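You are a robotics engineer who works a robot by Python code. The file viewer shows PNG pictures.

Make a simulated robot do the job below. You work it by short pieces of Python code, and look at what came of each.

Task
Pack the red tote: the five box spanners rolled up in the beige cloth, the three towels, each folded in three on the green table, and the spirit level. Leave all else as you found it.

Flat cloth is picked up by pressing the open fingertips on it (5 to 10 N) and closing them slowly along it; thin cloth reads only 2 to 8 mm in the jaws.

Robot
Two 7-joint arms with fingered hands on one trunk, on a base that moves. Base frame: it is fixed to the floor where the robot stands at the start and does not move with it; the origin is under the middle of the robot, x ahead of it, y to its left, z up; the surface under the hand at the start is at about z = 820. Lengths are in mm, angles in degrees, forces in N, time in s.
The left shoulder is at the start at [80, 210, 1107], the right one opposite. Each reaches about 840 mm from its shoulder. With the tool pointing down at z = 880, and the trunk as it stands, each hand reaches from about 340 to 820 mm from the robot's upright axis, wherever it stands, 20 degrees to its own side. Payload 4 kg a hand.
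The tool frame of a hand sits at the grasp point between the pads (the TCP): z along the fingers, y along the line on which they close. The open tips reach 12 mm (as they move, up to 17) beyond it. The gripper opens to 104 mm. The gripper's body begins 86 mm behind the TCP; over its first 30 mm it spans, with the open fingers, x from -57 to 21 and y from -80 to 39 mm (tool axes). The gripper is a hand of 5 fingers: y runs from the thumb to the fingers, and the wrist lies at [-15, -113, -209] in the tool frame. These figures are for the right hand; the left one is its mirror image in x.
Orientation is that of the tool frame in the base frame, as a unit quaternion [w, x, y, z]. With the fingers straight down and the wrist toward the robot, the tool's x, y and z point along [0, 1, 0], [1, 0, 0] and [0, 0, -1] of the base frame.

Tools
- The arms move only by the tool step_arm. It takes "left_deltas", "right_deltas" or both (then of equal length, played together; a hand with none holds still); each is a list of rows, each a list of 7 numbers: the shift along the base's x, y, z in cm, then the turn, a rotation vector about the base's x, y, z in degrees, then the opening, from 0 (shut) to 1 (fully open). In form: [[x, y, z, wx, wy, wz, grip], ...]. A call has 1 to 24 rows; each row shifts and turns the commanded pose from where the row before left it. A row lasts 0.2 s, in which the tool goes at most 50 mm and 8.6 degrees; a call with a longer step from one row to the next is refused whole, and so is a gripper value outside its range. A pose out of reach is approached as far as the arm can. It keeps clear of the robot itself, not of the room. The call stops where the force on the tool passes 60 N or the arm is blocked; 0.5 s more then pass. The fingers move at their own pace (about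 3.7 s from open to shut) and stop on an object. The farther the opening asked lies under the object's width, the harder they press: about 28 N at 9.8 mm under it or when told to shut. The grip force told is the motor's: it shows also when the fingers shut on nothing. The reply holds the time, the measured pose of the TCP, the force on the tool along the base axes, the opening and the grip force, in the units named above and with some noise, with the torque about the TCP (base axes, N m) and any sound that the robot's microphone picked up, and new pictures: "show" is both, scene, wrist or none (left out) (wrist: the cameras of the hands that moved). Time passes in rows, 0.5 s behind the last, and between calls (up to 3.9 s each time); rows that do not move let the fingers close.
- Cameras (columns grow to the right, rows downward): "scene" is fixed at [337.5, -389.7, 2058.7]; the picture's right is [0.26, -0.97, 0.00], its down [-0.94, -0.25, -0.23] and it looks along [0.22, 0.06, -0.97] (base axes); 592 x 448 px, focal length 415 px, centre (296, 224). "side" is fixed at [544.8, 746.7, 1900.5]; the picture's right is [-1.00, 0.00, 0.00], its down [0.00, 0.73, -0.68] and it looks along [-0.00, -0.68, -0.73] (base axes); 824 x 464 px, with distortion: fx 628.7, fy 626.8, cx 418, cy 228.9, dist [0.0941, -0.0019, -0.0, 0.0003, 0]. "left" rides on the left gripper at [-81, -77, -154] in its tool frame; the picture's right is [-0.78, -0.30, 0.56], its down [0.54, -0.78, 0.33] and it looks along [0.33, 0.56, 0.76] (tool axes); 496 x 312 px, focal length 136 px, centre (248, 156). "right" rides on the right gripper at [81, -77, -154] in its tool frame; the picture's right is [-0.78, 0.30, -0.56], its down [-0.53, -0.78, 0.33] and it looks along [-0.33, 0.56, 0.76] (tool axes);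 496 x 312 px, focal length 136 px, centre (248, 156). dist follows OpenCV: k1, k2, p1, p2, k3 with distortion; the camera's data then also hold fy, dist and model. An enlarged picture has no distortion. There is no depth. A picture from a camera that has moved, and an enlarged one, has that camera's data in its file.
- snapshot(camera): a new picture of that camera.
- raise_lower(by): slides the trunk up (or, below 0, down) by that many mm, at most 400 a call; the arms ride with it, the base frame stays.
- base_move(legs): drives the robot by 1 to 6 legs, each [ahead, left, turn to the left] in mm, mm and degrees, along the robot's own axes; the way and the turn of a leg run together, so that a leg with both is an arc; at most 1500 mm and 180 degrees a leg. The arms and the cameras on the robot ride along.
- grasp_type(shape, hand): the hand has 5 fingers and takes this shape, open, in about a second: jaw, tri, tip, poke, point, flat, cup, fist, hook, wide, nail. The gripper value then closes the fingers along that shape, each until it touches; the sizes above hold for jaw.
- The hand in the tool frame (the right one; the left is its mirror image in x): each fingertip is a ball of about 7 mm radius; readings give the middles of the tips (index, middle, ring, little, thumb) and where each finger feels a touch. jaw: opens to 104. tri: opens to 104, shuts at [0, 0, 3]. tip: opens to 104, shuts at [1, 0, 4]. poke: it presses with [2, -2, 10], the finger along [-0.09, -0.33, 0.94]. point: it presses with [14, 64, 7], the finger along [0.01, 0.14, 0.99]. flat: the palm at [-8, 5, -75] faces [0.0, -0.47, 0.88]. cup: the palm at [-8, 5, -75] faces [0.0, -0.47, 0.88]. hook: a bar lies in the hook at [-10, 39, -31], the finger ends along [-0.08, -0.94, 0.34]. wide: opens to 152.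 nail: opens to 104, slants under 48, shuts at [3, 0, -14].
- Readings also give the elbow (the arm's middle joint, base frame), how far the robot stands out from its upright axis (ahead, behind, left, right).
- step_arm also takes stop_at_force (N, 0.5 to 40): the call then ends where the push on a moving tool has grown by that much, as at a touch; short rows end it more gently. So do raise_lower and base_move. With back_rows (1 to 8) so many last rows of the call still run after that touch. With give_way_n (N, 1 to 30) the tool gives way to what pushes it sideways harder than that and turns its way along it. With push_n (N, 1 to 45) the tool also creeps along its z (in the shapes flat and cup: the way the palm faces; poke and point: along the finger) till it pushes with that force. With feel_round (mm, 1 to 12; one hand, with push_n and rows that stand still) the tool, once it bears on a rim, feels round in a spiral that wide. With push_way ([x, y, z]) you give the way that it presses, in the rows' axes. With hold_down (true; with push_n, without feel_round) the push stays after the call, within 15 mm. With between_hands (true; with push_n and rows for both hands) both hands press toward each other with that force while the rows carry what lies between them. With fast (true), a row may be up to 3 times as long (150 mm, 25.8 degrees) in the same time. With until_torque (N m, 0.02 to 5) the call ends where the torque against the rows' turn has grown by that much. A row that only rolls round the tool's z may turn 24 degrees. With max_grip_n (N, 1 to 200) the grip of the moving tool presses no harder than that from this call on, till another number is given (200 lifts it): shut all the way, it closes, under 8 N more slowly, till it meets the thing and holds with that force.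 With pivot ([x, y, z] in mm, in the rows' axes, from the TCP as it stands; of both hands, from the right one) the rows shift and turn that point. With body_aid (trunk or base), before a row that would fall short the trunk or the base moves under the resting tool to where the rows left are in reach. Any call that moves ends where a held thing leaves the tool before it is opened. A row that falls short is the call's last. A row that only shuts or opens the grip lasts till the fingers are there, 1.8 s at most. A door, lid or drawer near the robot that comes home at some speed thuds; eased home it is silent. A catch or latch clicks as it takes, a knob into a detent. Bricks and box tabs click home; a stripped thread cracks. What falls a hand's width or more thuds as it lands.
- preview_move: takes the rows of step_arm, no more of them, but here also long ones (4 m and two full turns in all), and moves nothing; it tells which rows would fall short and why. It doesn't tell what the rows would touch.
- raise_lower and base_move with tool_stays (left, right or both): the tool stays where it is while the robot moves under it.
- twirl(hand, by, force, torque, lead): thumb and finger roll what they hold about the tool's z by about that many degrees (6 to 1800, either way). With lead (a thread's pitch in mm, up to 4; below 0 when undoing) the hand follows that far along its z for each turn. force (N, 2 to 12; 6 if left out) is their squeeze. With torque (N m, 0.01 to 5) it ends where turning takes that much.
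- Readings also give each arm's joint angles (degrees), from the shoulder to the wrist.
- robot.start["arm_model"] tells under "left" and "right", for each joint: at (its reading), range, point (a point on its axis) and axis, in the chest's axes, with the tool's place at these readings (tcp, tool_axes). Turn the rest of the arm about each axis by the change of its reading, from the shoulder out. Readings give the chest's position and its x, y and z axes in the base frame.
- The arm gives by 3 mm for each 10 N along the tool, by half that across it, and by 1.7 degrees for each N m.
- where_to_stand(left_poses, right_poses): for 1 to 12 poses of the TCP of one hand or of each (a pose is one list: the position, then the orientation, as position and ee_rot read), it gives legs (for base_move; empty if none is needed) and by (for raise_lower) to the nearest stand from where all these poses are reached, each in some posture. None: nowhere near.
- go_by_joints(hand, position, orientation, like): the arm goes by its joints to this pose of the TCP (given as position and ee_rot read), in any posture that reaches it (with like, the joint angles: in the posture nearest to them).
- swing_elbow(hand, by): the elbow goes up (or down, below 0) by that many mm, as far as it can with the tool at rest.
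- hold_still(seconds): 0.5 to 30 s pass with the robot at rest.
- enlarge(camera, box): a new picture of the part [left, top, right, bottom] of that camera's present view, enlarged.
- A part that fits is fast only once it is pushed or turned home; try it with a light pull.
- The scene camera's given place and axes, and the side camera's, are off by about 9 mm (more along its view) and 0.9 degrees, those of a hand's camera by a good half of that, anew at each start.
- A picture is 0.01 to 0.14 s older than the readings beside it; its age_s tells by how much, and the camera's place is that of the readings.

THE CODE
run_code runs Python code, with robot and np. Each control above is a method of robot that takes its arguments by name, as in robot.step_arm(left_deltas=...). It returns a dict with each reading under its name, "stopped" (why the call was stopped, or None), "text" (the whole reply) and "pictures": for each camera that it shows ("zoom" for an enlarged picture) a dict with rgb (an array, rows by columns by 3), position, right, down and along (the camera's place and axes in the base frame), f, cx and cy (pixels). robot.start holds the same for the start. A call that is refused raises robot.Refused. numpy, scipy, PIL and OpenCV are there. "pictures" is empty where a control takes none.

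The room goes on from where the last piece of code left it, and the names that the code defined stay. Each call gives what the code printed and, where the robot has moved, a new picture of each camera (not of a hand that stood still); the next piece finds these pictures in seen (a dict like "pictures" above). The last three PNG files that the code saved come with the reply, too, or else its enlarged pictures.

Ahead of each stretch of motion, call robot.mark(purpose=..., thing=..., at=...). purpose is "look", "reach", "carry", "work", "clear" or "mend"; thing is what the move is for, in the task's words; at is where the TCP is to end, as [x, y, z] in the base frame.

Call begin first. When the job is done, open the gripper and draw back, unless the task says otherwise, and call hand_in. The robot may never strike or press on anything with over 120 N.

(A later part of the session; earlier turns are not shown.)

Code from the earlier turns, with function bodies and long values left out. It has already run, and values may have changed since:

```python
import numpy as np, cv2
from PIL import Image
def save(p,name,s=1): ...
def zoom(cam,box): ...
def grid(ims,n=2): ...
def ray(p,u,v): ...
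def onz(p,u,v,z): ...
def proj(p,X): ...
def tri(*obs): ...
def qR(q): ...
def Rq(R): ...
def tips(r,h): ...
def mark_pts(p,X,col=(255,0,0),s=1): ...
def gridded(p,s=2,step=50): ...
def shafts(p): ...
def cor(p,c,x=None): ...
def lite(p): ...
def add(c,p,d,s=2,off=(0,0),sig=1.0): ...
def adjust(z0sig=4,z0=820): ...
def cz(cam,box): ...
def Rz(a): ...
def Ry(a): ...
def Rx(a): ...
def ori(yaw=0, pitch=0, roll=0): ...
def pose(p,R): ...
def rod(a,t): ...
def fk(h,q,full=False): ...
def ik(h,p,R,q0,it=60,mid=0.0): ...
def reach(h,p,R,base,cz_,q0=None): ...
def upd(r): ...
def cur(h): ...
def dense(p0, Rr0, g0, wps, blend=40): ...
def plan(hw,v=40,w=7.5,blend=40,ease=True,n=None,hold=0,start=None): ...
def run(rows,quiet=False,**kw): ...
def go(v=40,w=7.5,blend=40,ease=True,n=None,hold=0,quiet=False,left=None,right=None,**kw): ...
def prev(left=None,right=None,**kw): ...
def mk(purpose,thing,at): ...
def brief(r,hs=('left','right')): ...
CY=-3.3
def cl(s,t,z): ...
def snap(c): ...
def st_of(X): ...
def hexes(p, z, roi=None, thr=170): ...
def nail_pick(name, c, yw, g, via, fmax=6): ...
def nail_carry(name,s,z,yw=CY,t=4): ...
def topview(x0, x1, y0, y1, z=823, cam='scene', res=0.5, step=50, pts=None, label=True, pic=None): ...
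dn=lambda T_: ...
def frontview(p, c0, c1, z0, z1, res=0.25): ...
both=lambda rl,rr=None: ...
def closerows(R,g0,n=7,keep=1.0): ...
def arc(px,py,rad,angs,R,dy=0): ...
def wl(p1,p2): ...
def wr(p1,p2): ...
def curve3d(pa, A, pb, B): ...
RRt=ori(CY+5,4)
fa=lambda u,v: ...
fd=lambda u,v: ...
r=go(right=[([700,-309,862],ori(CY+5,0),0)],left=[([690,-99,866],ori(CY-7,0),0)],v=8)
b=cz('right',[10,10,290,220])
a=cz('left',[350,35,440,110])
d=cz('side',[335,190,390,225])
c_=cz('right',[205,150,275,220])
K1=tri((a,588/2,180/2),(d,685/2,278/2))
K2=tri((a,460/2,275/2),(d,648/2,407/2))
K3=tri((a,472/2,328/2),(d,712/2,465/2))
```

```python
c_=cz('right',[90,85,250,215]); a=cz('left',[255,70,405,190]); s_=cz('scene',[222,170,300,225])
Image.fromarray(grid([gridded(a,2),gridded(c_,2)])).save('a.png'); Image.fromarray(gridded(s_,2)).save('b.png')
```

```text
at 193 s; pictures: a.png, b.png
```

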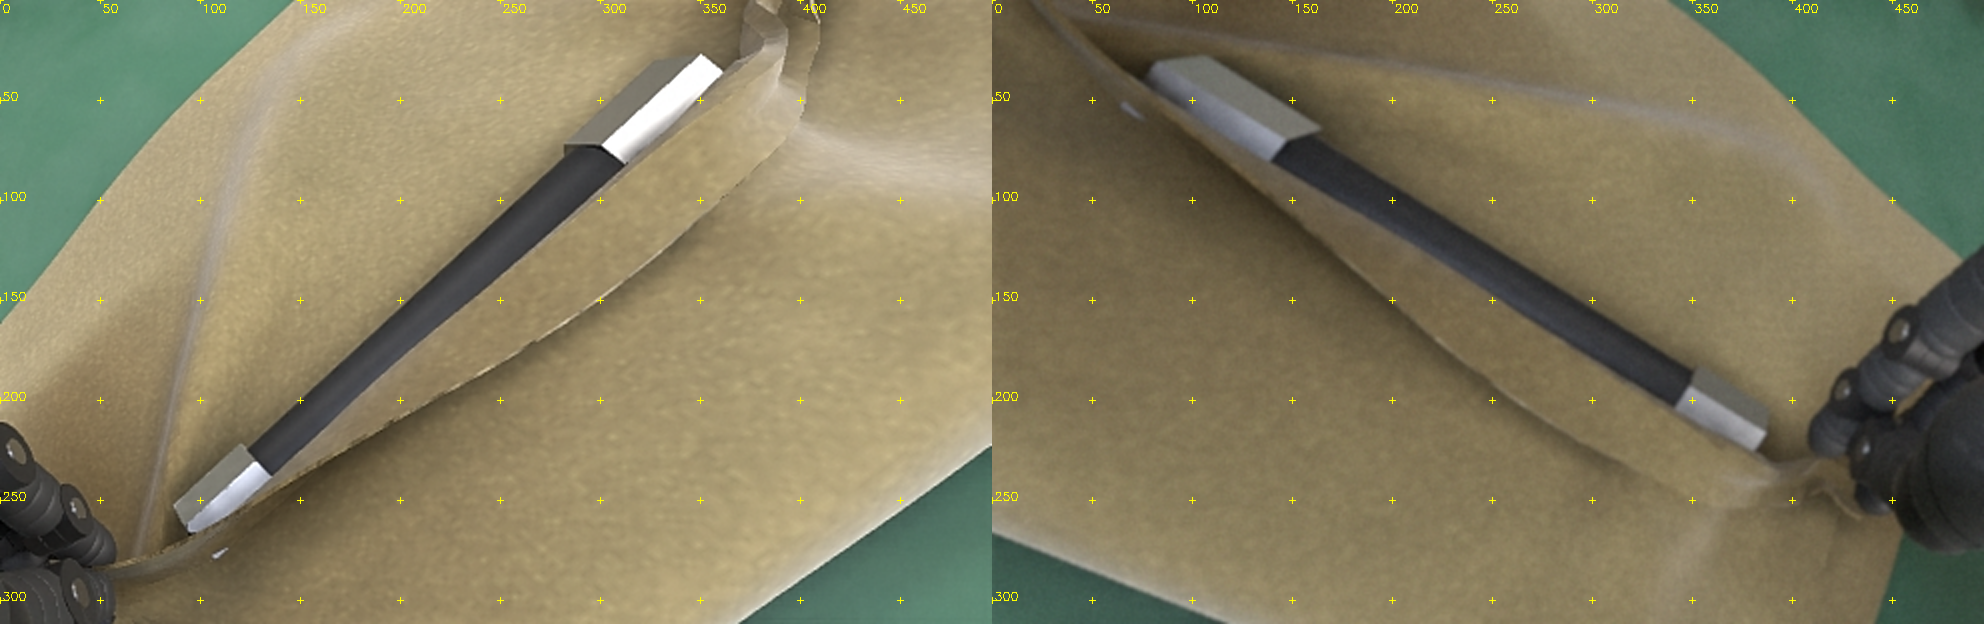

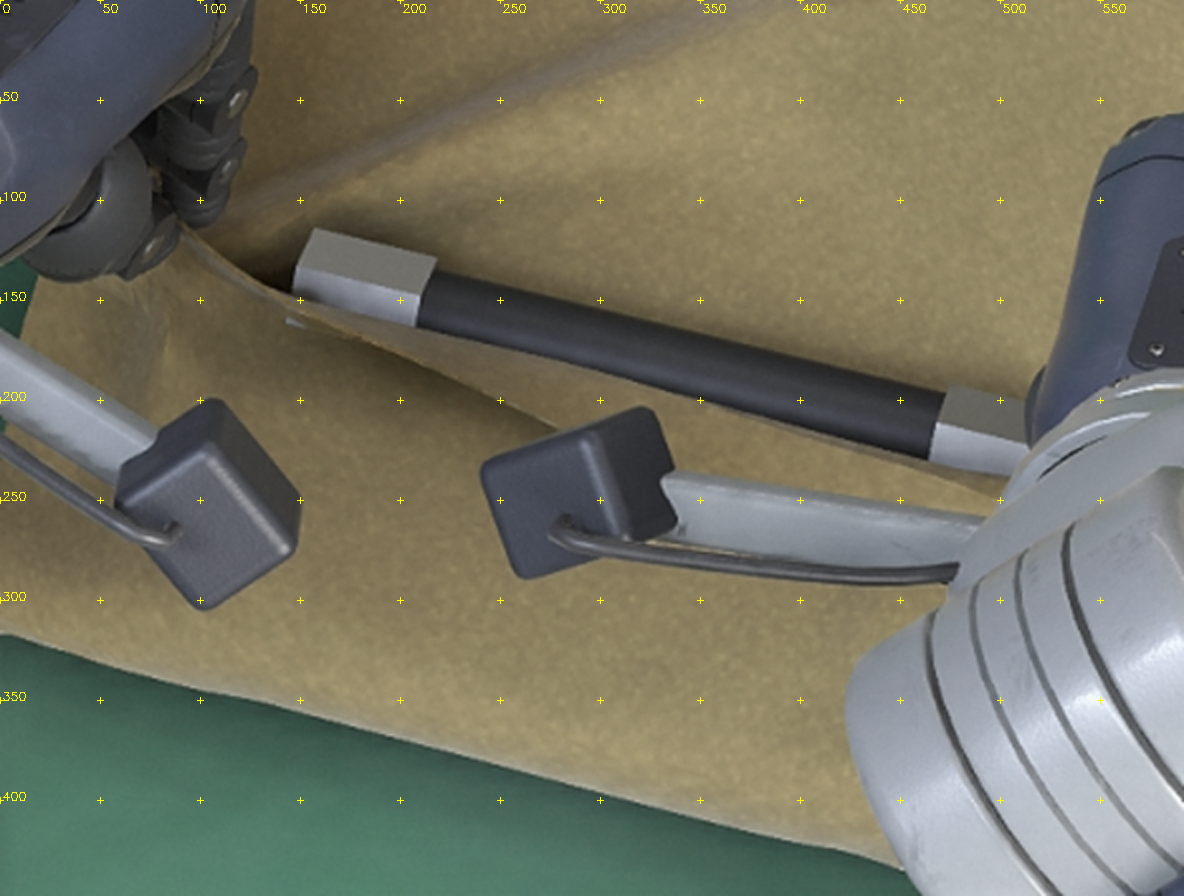

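```python
eL=[(280,497),(390,422),(480,372),(560,324),(620,285),(680,237),(740,182),(790,135)]
eR=[(1270,162),(1350,240),(1437,340),(1500,393),(1560,438),(1620,470),(1700,503)]
eS=[(320,312),(400,352),(480,392),(562,430)]
print('L-S'); [print(x) for x in curve3d(s_,np.array(eS)/2,a,np.array(eL)/2)]
print('R-S'); [print(x) for x in curve3d(s_,np.array(eS)/2,c_,(np.array(eR)-[992,0])/2)]
for z in (845,850,855):
    print(z,[onz(a,u/2,v/2,z).round().tolist()[:2] for u,v in eL]); print('  ',[onz(c_,(u-992)/2,v/2,z).round().tolist()[:2] for u,v in eR])
```

```text
L-S
(array([ 666. , -150.1,  886.3]), [7.0, 7.0])
(array([ 679.4, -153.6,  843.9]), [0.2, 0.2])
(array([ 673.2, -173.3,  853. ]), [0.1, 0.1])
(array([ 669.5, -191.7,  854.8]), [0.0, 0.0])
R-S
(array([ 705.2, -126.1,  784.6]), [6.1, 6.1])
(array([ 681. , -155.9,  847.9]), [3.1, 3.1])
(array([ 658.9, -183. ,  905.7]), [0.4, 0.4])
(array([ 659.7, -197.6,  890.7]), [0.0, 0.0])
845 [[679.0, -152.0], [676.0, -184.0], [671.0, -205.0], [668.0, -223.0], [666.0, -236.0], [666.0, -250.0], [667.0, -265.0], [668.0, -277.0]]
   [[685.0, -156.0], [679.0, -178.0], [670.0, -205.0], [667.0, -223.0], [664.0, -240.0], [665.0, -256.0], [668.0, -279.0]]
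850 [[677.0, -153.0], [674.0, -183.0], [669.0, -204.0], [666.0, -221.0], [664.0, -234.0], [664.0, -248.0], [665.0, -262.0], [666.0, -274.0]]
   [[683.0, -158.0], [677.0, -179.0], [668.0, -206.0], [665.0, -223.0], [663.0, -240.0], [663.0, -256.0], [666.0, -277.0]]
855 [[675.0, -153.0], [671.0, -183.0], [667.0, -203.0], [664.0, -220.0], [662.0, -232.0], [662.0, -245.0], [663.0, -259.0], [664.0, -271.0]]
   [[681.0, -160.0], [675.0, -181.0], [666.0, -207.0], [663.0, -223.0], [661.0, -240.0], [662.0, -255.0], [665.0, -276.0]]
at 193 s; pictures: none, as the robot has not moved
```

```python
RRt=ori(CY+10,26)
mk('mend','beige cloth',[684,-226,859])
W_=[([685,-290,885],ori(CY+8,12),.25),([655,-232,880],RRt,.25),([659,-224,860],RRt,.25),([684,-225,859.5],RRt,.25)]
prev(right=W_)
r=go(right=W_,v=12,w=6,blend=8,max_grip_n=15); print(tips(r,'right').round(1))
a=cz('left',[270,60,440,190]); c_=cz('right',[170,130,290,220])
Image.fromarray(grid([a['rgb'],c_['rgb']])).resize((1984,624)).save('a.png')
```

```text
6 rows: every row is in reach
right fingertips at the last pose, as now bent (base frame): [[685.0, -217.0, 857.0], [676.0, -236.0, 858.0], [690.0, -252.0, 860.0], [689.0, -267.0, 873.0], [688.0, -226.0, 864.0]]
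t 196.0 stopped: None
  right [684.2, -225.3, 860.1] ypr [6.3, 25.8, 0.3] F [-0.1, 0.0, -2.2] open 24.5 gf 0.1 elbow [334.0, -519.0, 991.0] q [38, 44, -93, 92, -12, -54, 70]
   > right joints allow a turn about the tool's z of: [80.0, -230.0]
[[ 702.9 -216.   864.6]
 [ 705.7 -236.3  864.6]
 [ 706.3 -250.7  870. ]
 [ 704.3 -266.2  881. ]
 [ 666.4 -226.6  847.9]]
at 196 s; pictures: scene, right, side, a.png
```

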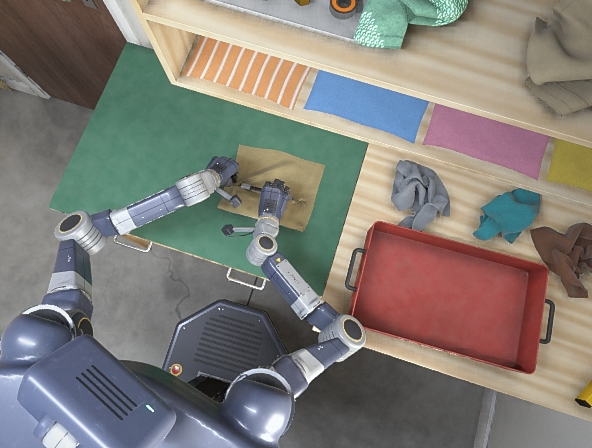

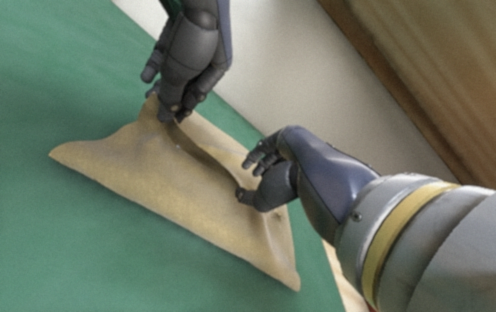

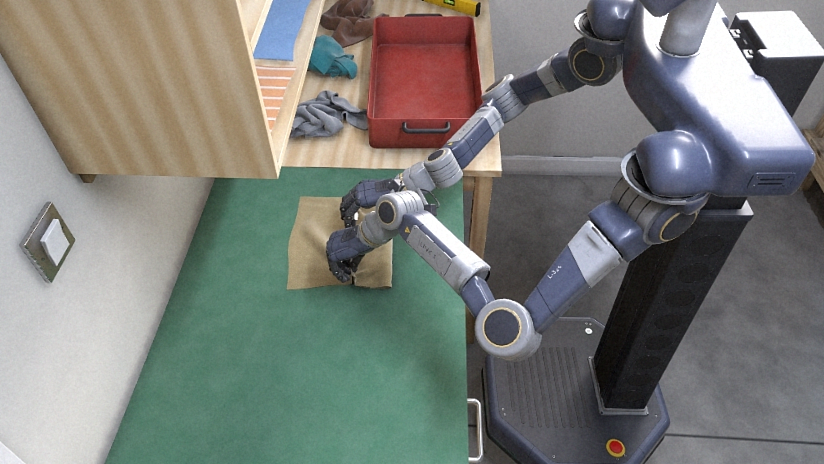

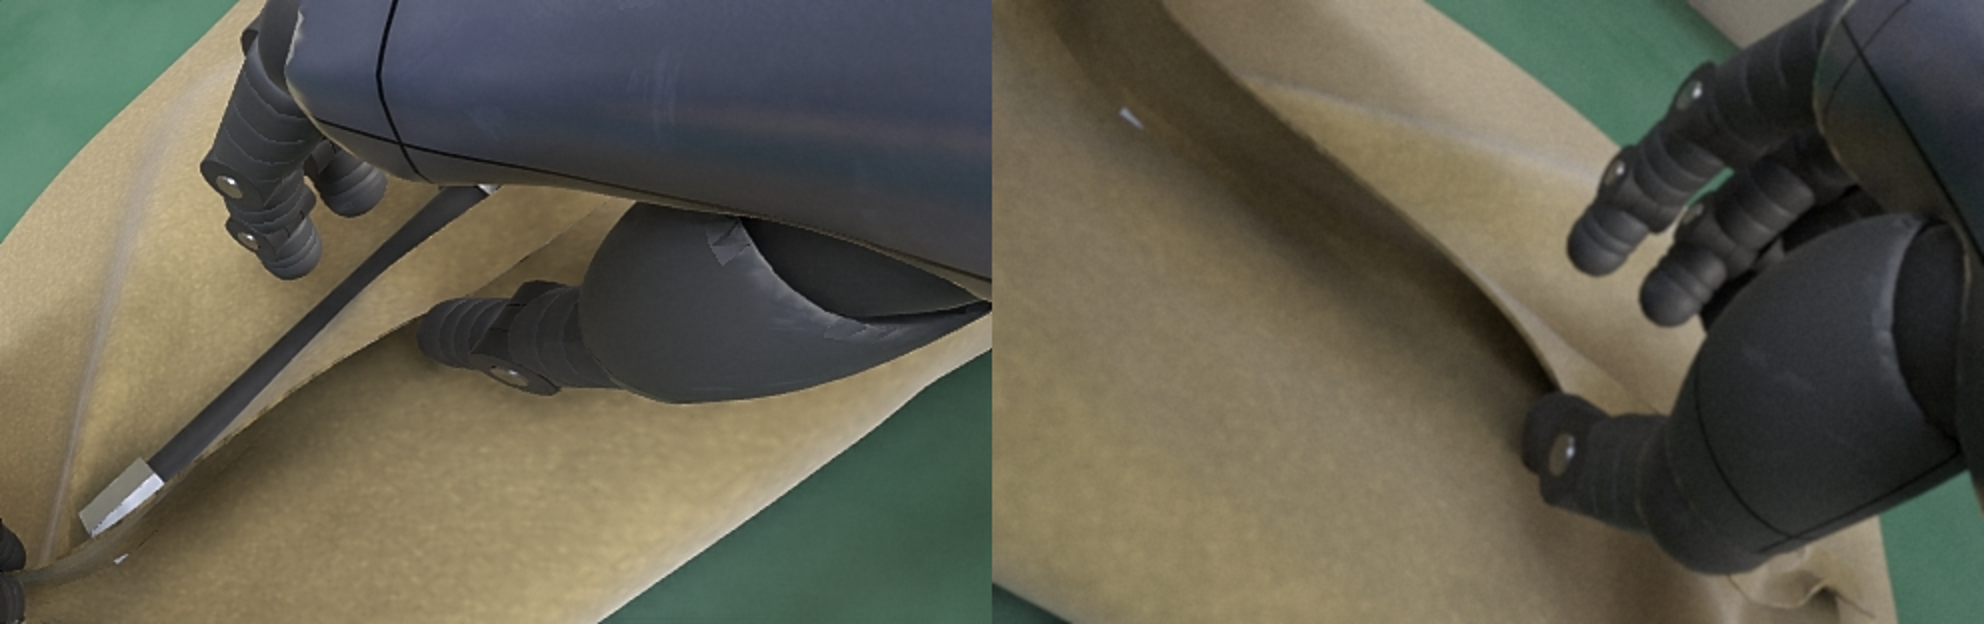

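```python
r=go(right=[([693,-225,859.5],ori(CY+10,22),.18),([692,-225,855.5],ori(CY+10,16),0)],n=7,blend=2,hold=2); print(r['right_fingertips'])
mk('work','beige cloth',[725,-228,836])
r=go(right=[([700,-226,870],ori(CY+10,16),0),([716,-227,870],ori(CY+10,14),0)],left=[([700,-100,870],ori(CY-7,-3),0),([716,-101,868],ori(CY-7,-6),0)],v=7,blend=8)
a=cz('left',[200,60,440,260]); b=cz('right',[40,70,310,300]); d=cz('side',[315,185,415,295])
Image.fromarray(grid([a['rgb'],b['rgb']])).resize((1984,624)).save('a.png'); Image.fromarray(d['rgb']).save('b.png')
Image.fromarray(topview(560,860,-400,-40,z=830,res=0.4)).save('c.png')
```

```text
t 198.3 stopped: None
  right [691.3, -224.5, 855.6] ypr [7.1, 15.9, -0.2] F [0.1, 0.3, 1.4] open 0.0 gf 14.8 elbow [367.0, -514.0, 1016.0] q [32, 51, -89, 88, 6, -58, 62]
   > left_mean force: [2.0, 1.29, 1.04]
   > right_mean force: [0.1, 0.44, 0.88]
   > right_touch: [-, [-7.5, 1.2, 13.4], -, -, -]
   > right joints allow a turn about the tool's z of: [70.0, -40.0]
[[7.0, 3.0, 4.3], [-11.9, 2.8, 4.4], [-27.6, -0.8, 0.5], [-42.6, 2.1, -12.3], [0.0, -7.6, 3.8]]
t 200.1 stopped: None
  left [716.6, -101.0, 868.2] ypr [-10.3, -6.1, -0.1] F [-1.2, -4.6, 0.5] open 0.0 gf 28.2 elbow [424.0, 151.0, 1062.0] q [19, 63, -74, 68, 41, -68, 37]
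  right [716.7, -226.6, 869.4] ypr [6.4, 13.9, 0.3] F [0.2, 3.0, -0.8] open 0.0 gf 15.1 elbow [387.0, -509.0, 1035.0] q [29, 56, -85, 83, 14, -57, 59]
   > left joints allow a turn about the tool's z of: [80.0, -90.0]
   > right joints allow a turn about the tool's z of: [70.0, -40.0]
at 200 s; pictures: scene, right, left, side, a.png, b.png, c.png
```

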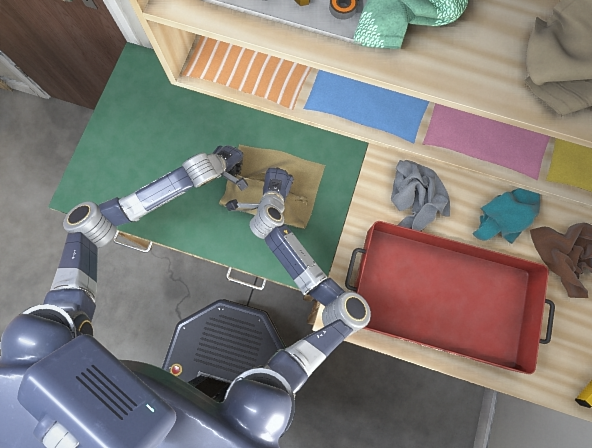

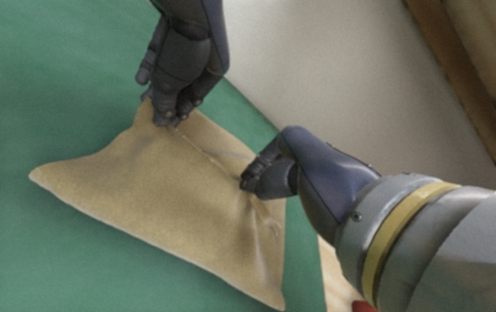

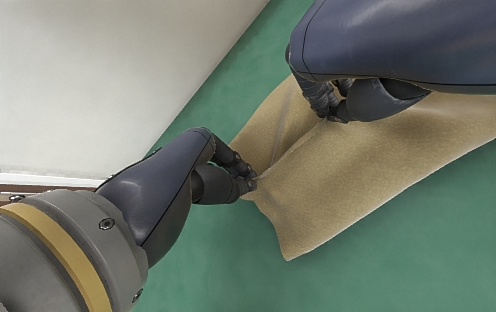

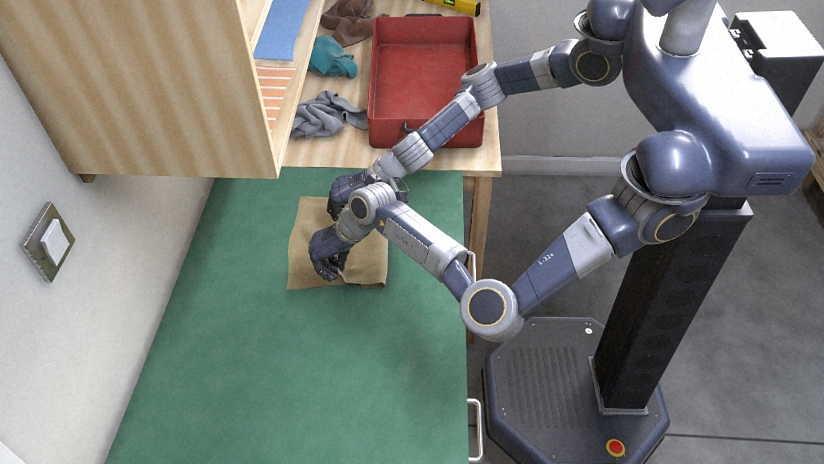

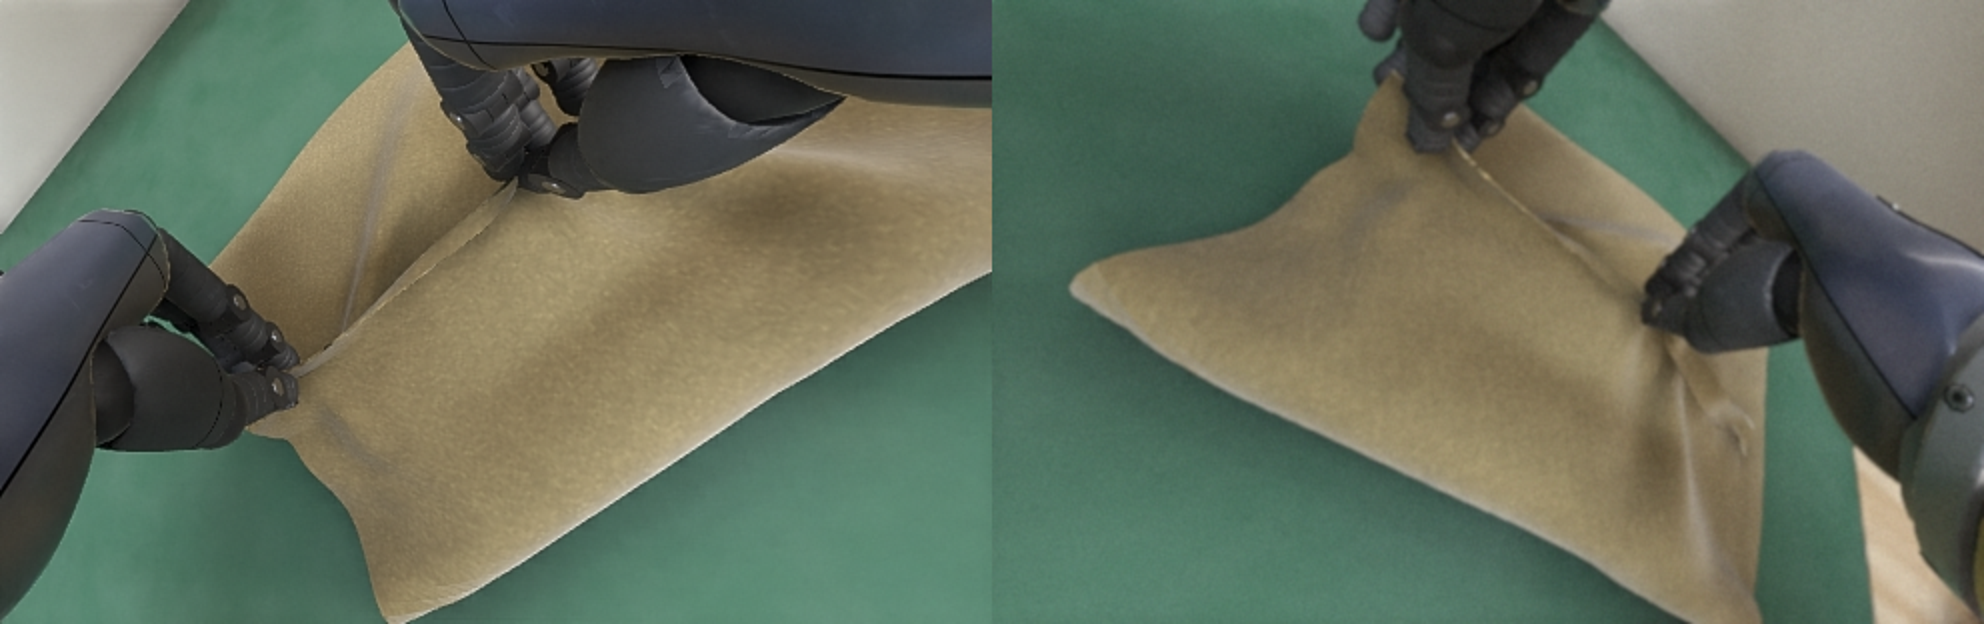

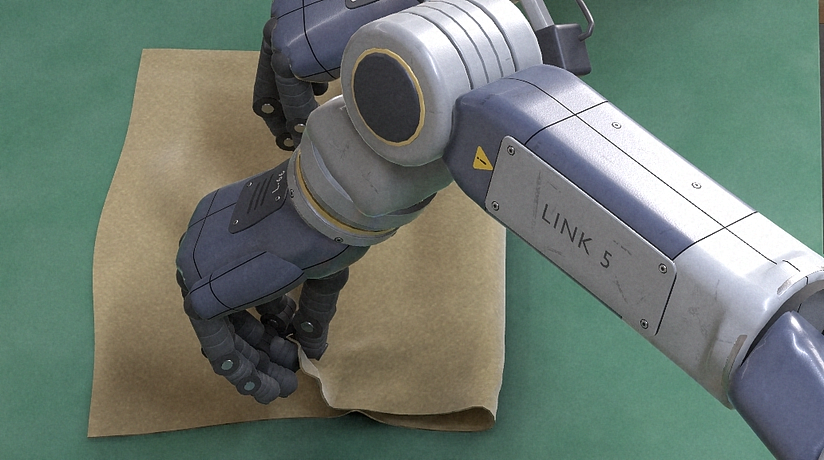

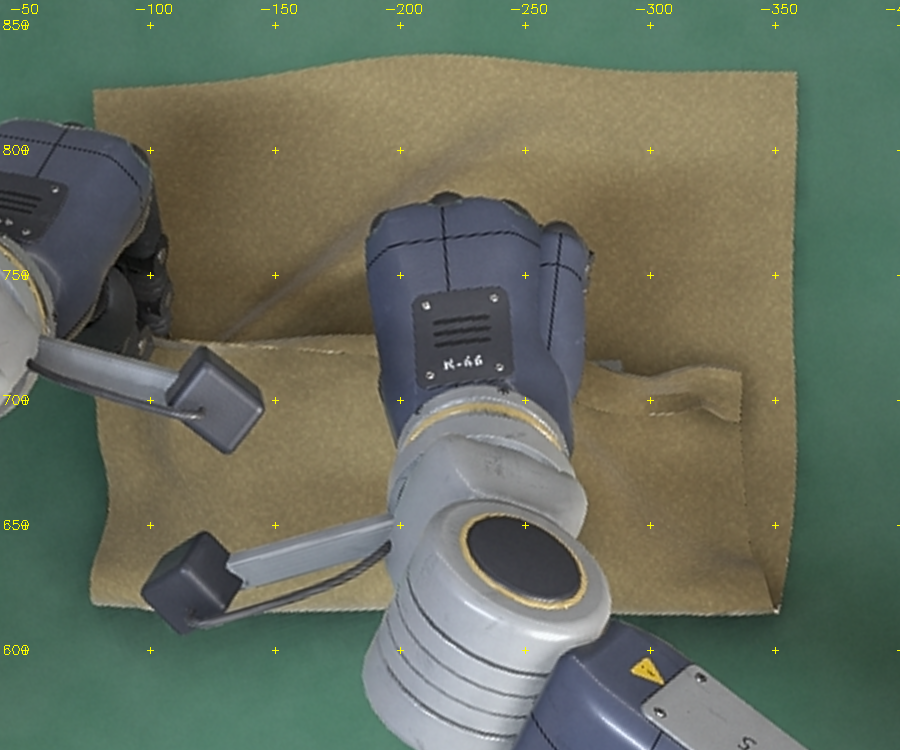

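```python
r=go(right=[([738,-229,864],ori(CY+10,4),0),([752,-230,845],ori(CY+10,-4),0)],left=[([738,-103,863],ori(CY-7,-14),0),([753,-104,845],ori(CY-7,-22),0)],v=7,w=4,blend=10)
a=cz('left',[200,60,440,260]); b=cz('right',[40,70,310,300]); d=cz('side',[305,185,405,295])
Image.fromarray(grid([a['rgb'],b['rgb']])).resize((1984,624)).save('a.png'); Image.fromarray(d['rgb']).save('b.png')
Image.fromarray(topview(560,860,-400,-40,z=830,res=0.4)).save('c.png')
```

```text
t 202.3 stopped: None
  left [753.3, -104.8, 844.7] ypr [-10.0, -21.9, 0.3] F [-0.2, -3.7, -0.8] open 0.0 gf 28.4 elbow [463.0, 60.0, 1104.0] q [-1, 72, -66, 27, 56, -70, 17]
  right [751.7, -229.5, 846.1] ypr [6.9, -3.8, 0.1] F [-0.8, 1.6, -0.9] open 0.0 gf 15.0 elbow [435.0, -466.0, 1075.9] q [16, 65, -78, 58, 42, -59, 40]
   > left joints allow a turn about the tool's z of: [30.0, -30.0]
   > right joints allow a turn about the tool's z of: [60.0, -70.0]
at 202 s; pictures: scene, right, left, side, a.png, b.png, c.png
```

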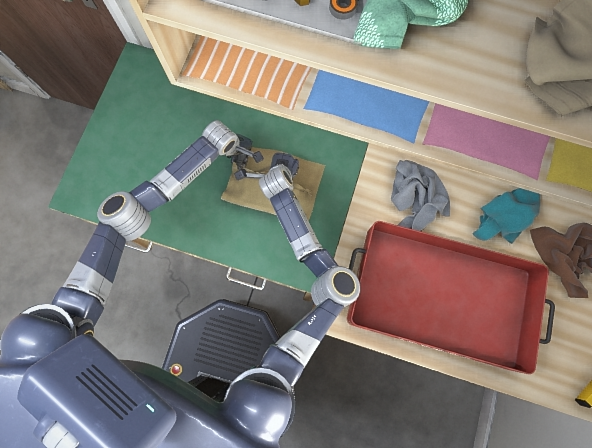

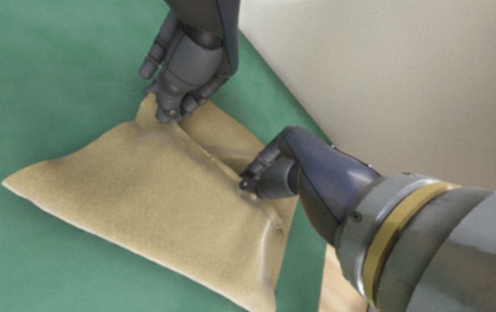

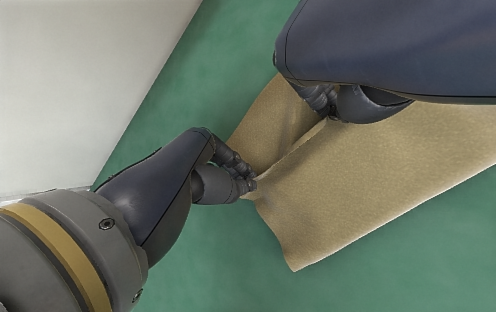

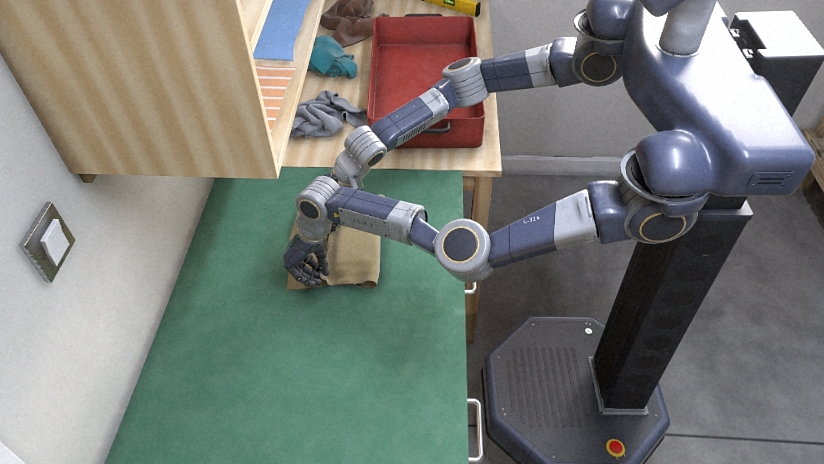

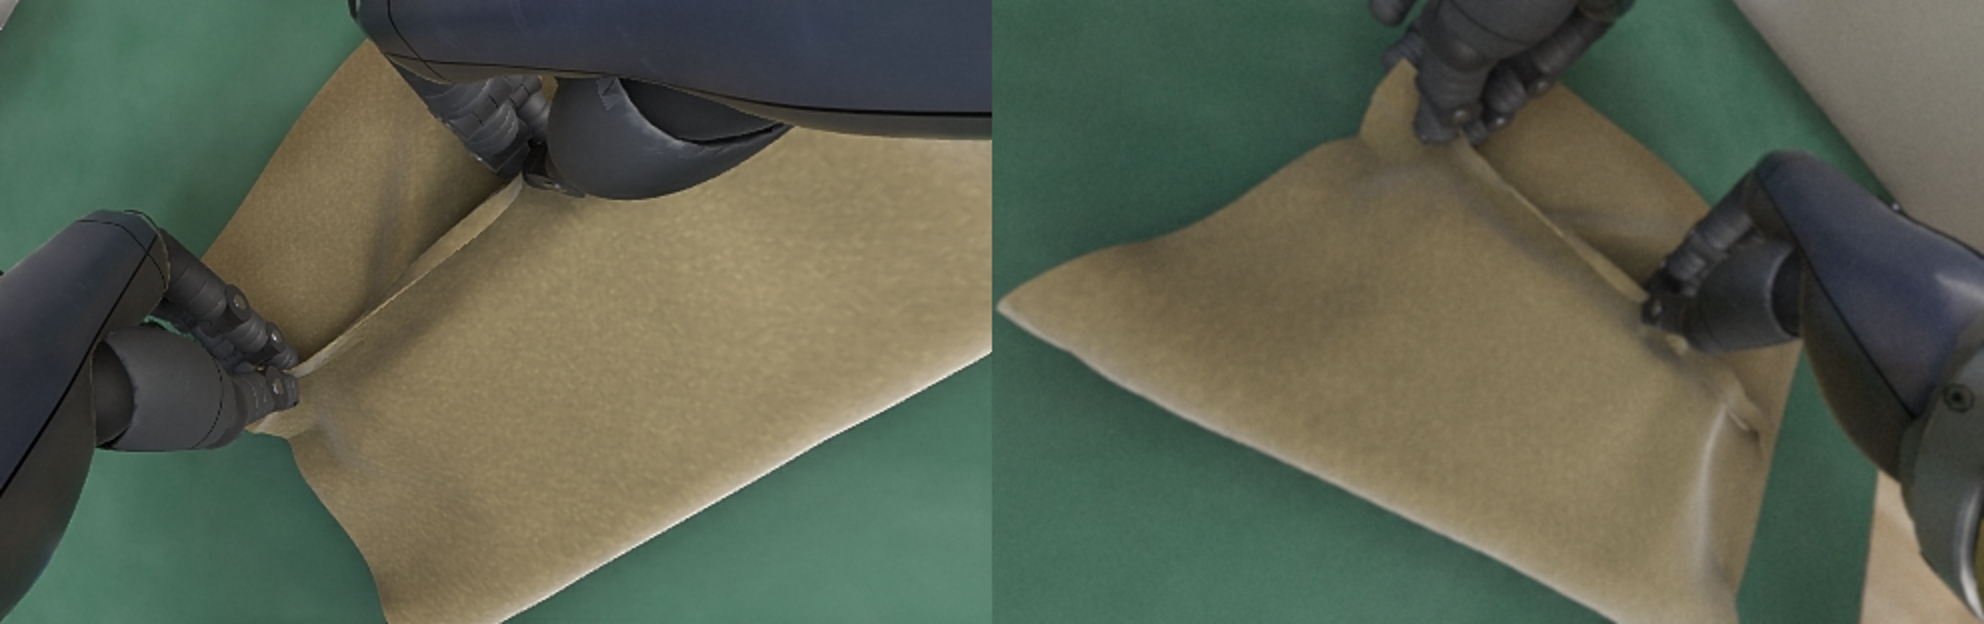

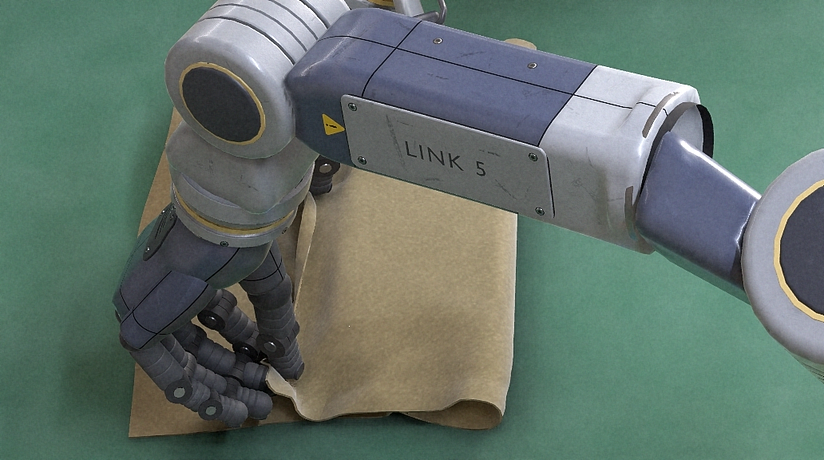

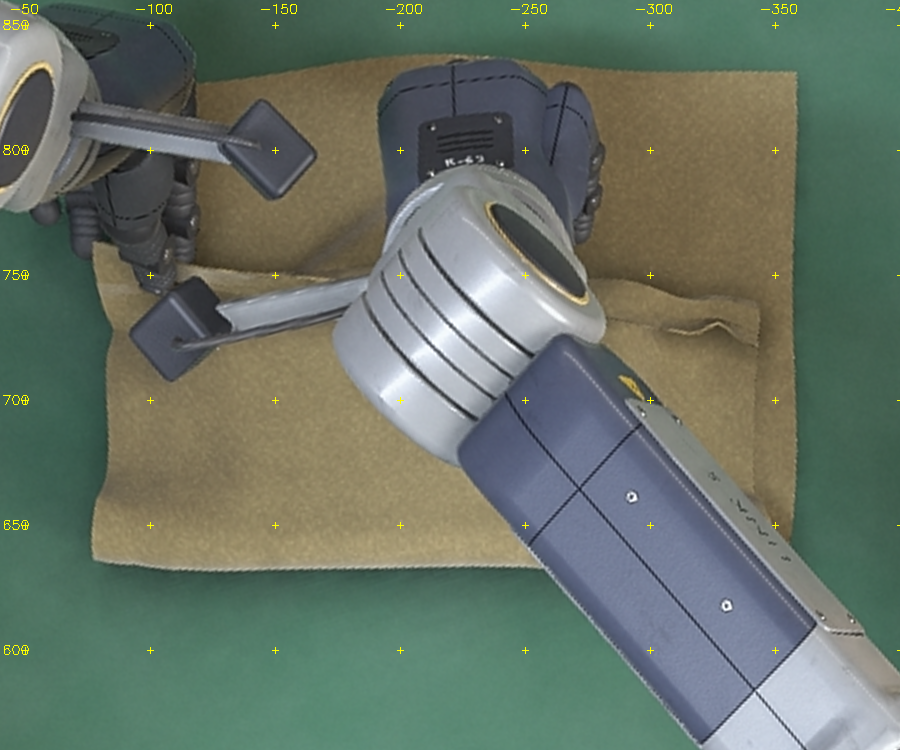

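```python
r=go(right=[([753,-229,836],ori(CY+10,-6),0),([722,-228,836],ori(CY+10,-8),0)],left=[([754,-104,836],ori(CY-7,-24),0),([724,-103,836],ori(CY-7,-26),0)],v=4,w=4,blend=5)
a=cz('left',[200,60,440,280]); b=cz('right',[10,70,310,312]); d=cz('side',[305,185,405,295])
Image.fromarray(grid([a['rgb'],b['rgb']])).resize((1984,624)).save('a.png'); Image.fromarray(d['rgb']).save('b.png')
Image.fromarray(topview(560,860,-400,-40,z=830,res=0.4)).save('c.png')
```

```text
t 204.8 stopped: None
  left [725.2, -103.9, 836.5] ypr [-10.5, -25.8, -0.3] F [1.3, -4.2, 0.6] open 0.0 gf 28.0 elbow [458.0, 73.0, 1092.0] q [2, 70, -66, 33, 56, -74, 19]
  right [726.7, -229.1, 838.8] ypr [6.4, -7.6, 0.0] F [7.3, 3.1, 4.5] open 0.0 gf 15.1 elbow [431.0, -469.0, 1069.0] q [17, 64, -78, 62, 43, -64, 41]
   > left joints allow a turn about the tool's z of: [30.0, -40.0]
   > right joints allow a turn about the tool's z of: [60.0, -80.0]
at 205 s; pictures: scene, right, left, side, a.png, b.png, c.png
```

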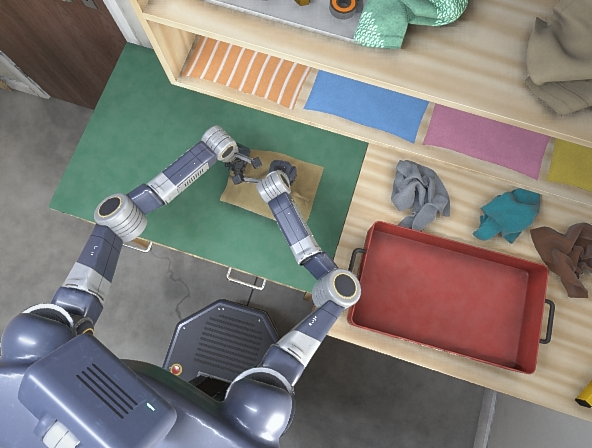

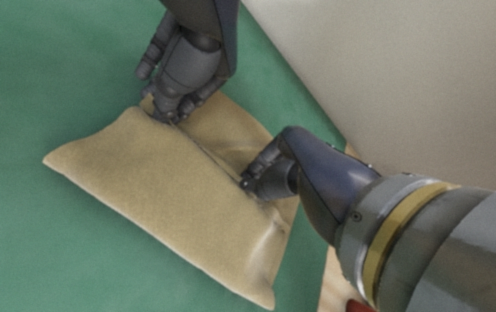

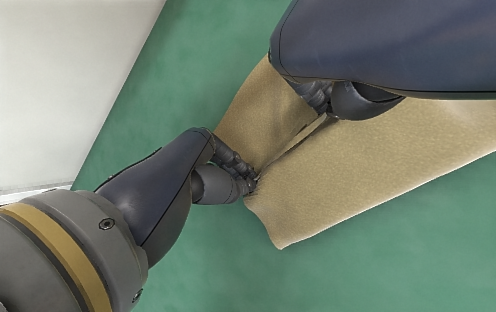

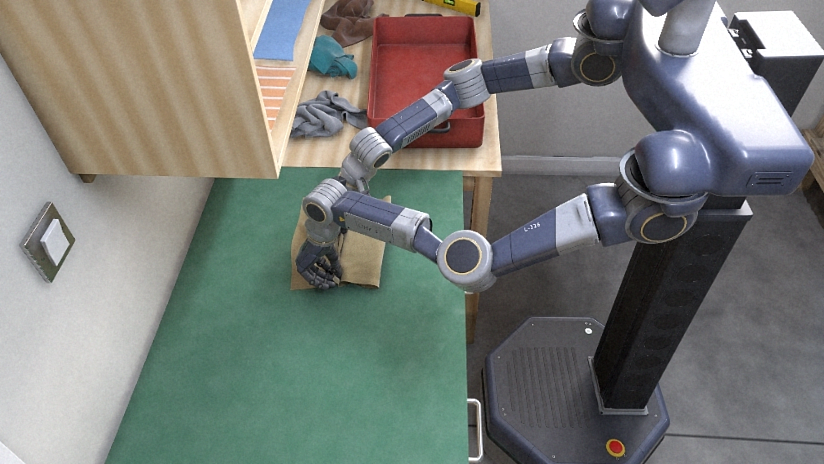

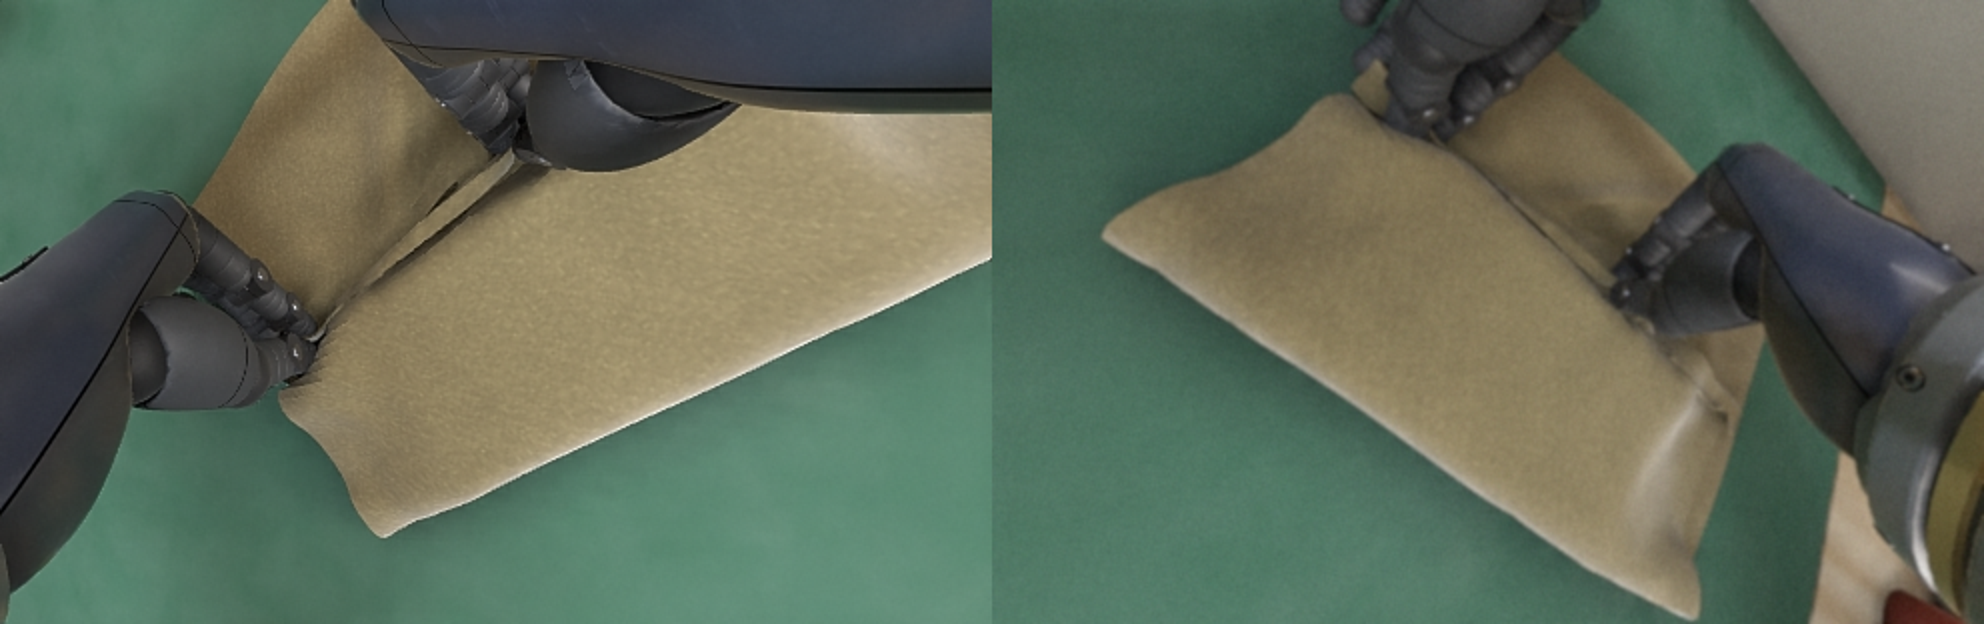

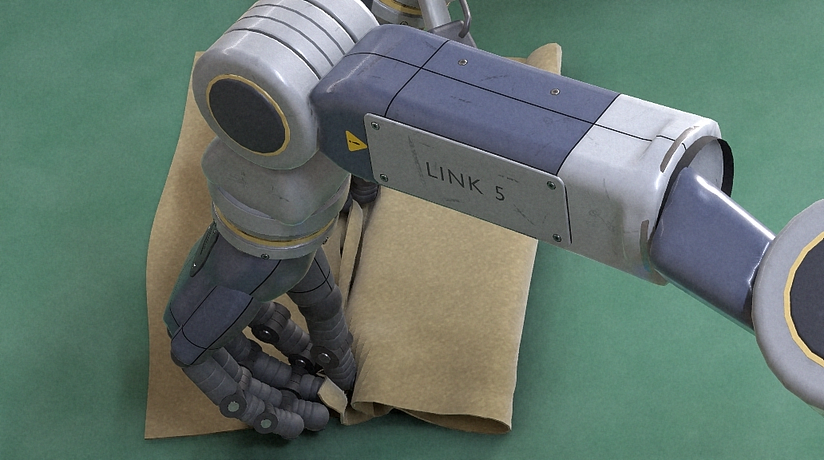

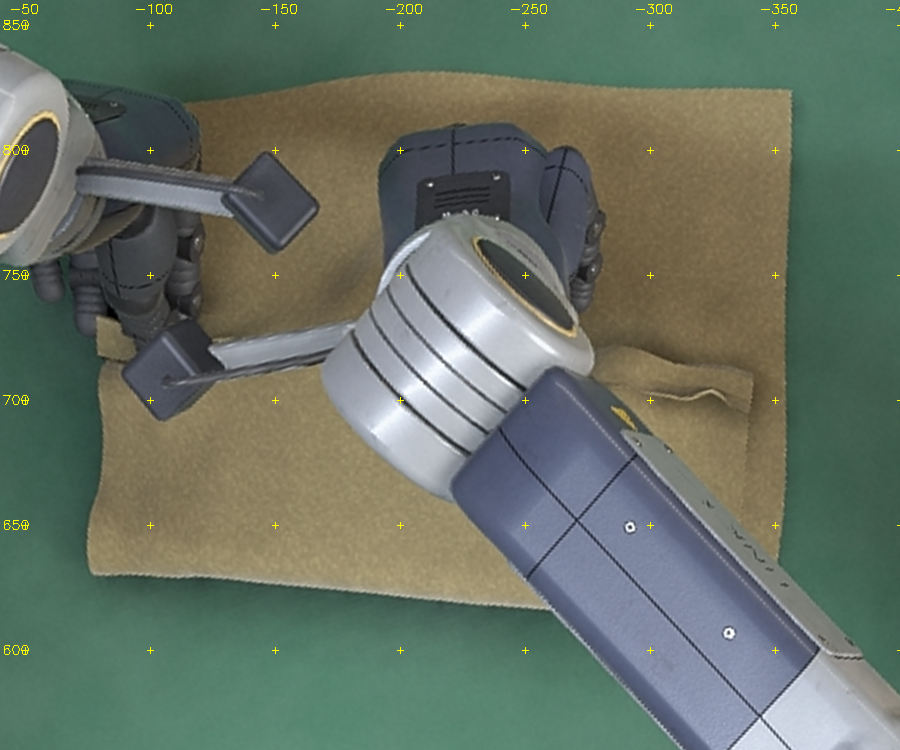

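```python
mk('clear','beige cloth',[460,70,900])
r=go(right=[([733,-229,838],None,.1),([741,-229,840],None,.22)],left=[([731,-104,837],None,.1),([739,-104,840],None,.22)],n=4,quiet=True,max_grip_n=200)
r=go(right=[([745,-230,880],ori(CY+5,-4),.5),([700,-215,905],ori(CY,0),.9),([668,-200,890],ori(CY,0),1.0)],
     left=[([743,-95,885],ori(CY-7,-20),.3),([620,0,920],ori(0,-4),.5),([458,70,895],ori(5,0),.6)],v=28,blend=30)
a=cz('left',[170,180,380,312]); Image.fromarray(a['rgb']).resize((992,624)).save('a.png')
Image.fromarray(frontview(a,(478,340),(467,90),740,830)).save('b.png')
Image.fromarray(grid([topview(560,860,-400,-40,z=830,res=0.45),cz('side',[305,185,405,295])['rgb']])).save('c.png')
```

```text
t 210.5 stopped: None
  left [457.5, 70.7, 895.2] ypr [4.9, -0.2, 0.0] F [-1.3, -1.9, 1.8] open 61.4 gf 0.0 elbow [140.0, 283.0, 1023.0] q [95, 51, -113, 135, 20, -78, 48]
  right [666.1, -198.5, 889.3] ypr [-2.9, -0.2, -0.3] F [1.5, -1.0, -0.4] open 101.8 gf 0.1 elbow [426.0, -480.0, 1069.0] q [19, 64, -82, 84, 29, -79, 67]
   > left joints allow a turn about the tool's z of: [240.0, -40.0]
   > right joints allow a turn about the tool's z of: [110.0, -140.0]
at 211 s; pictures: scene, right, left, side, a.png, b.png, c.png
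```

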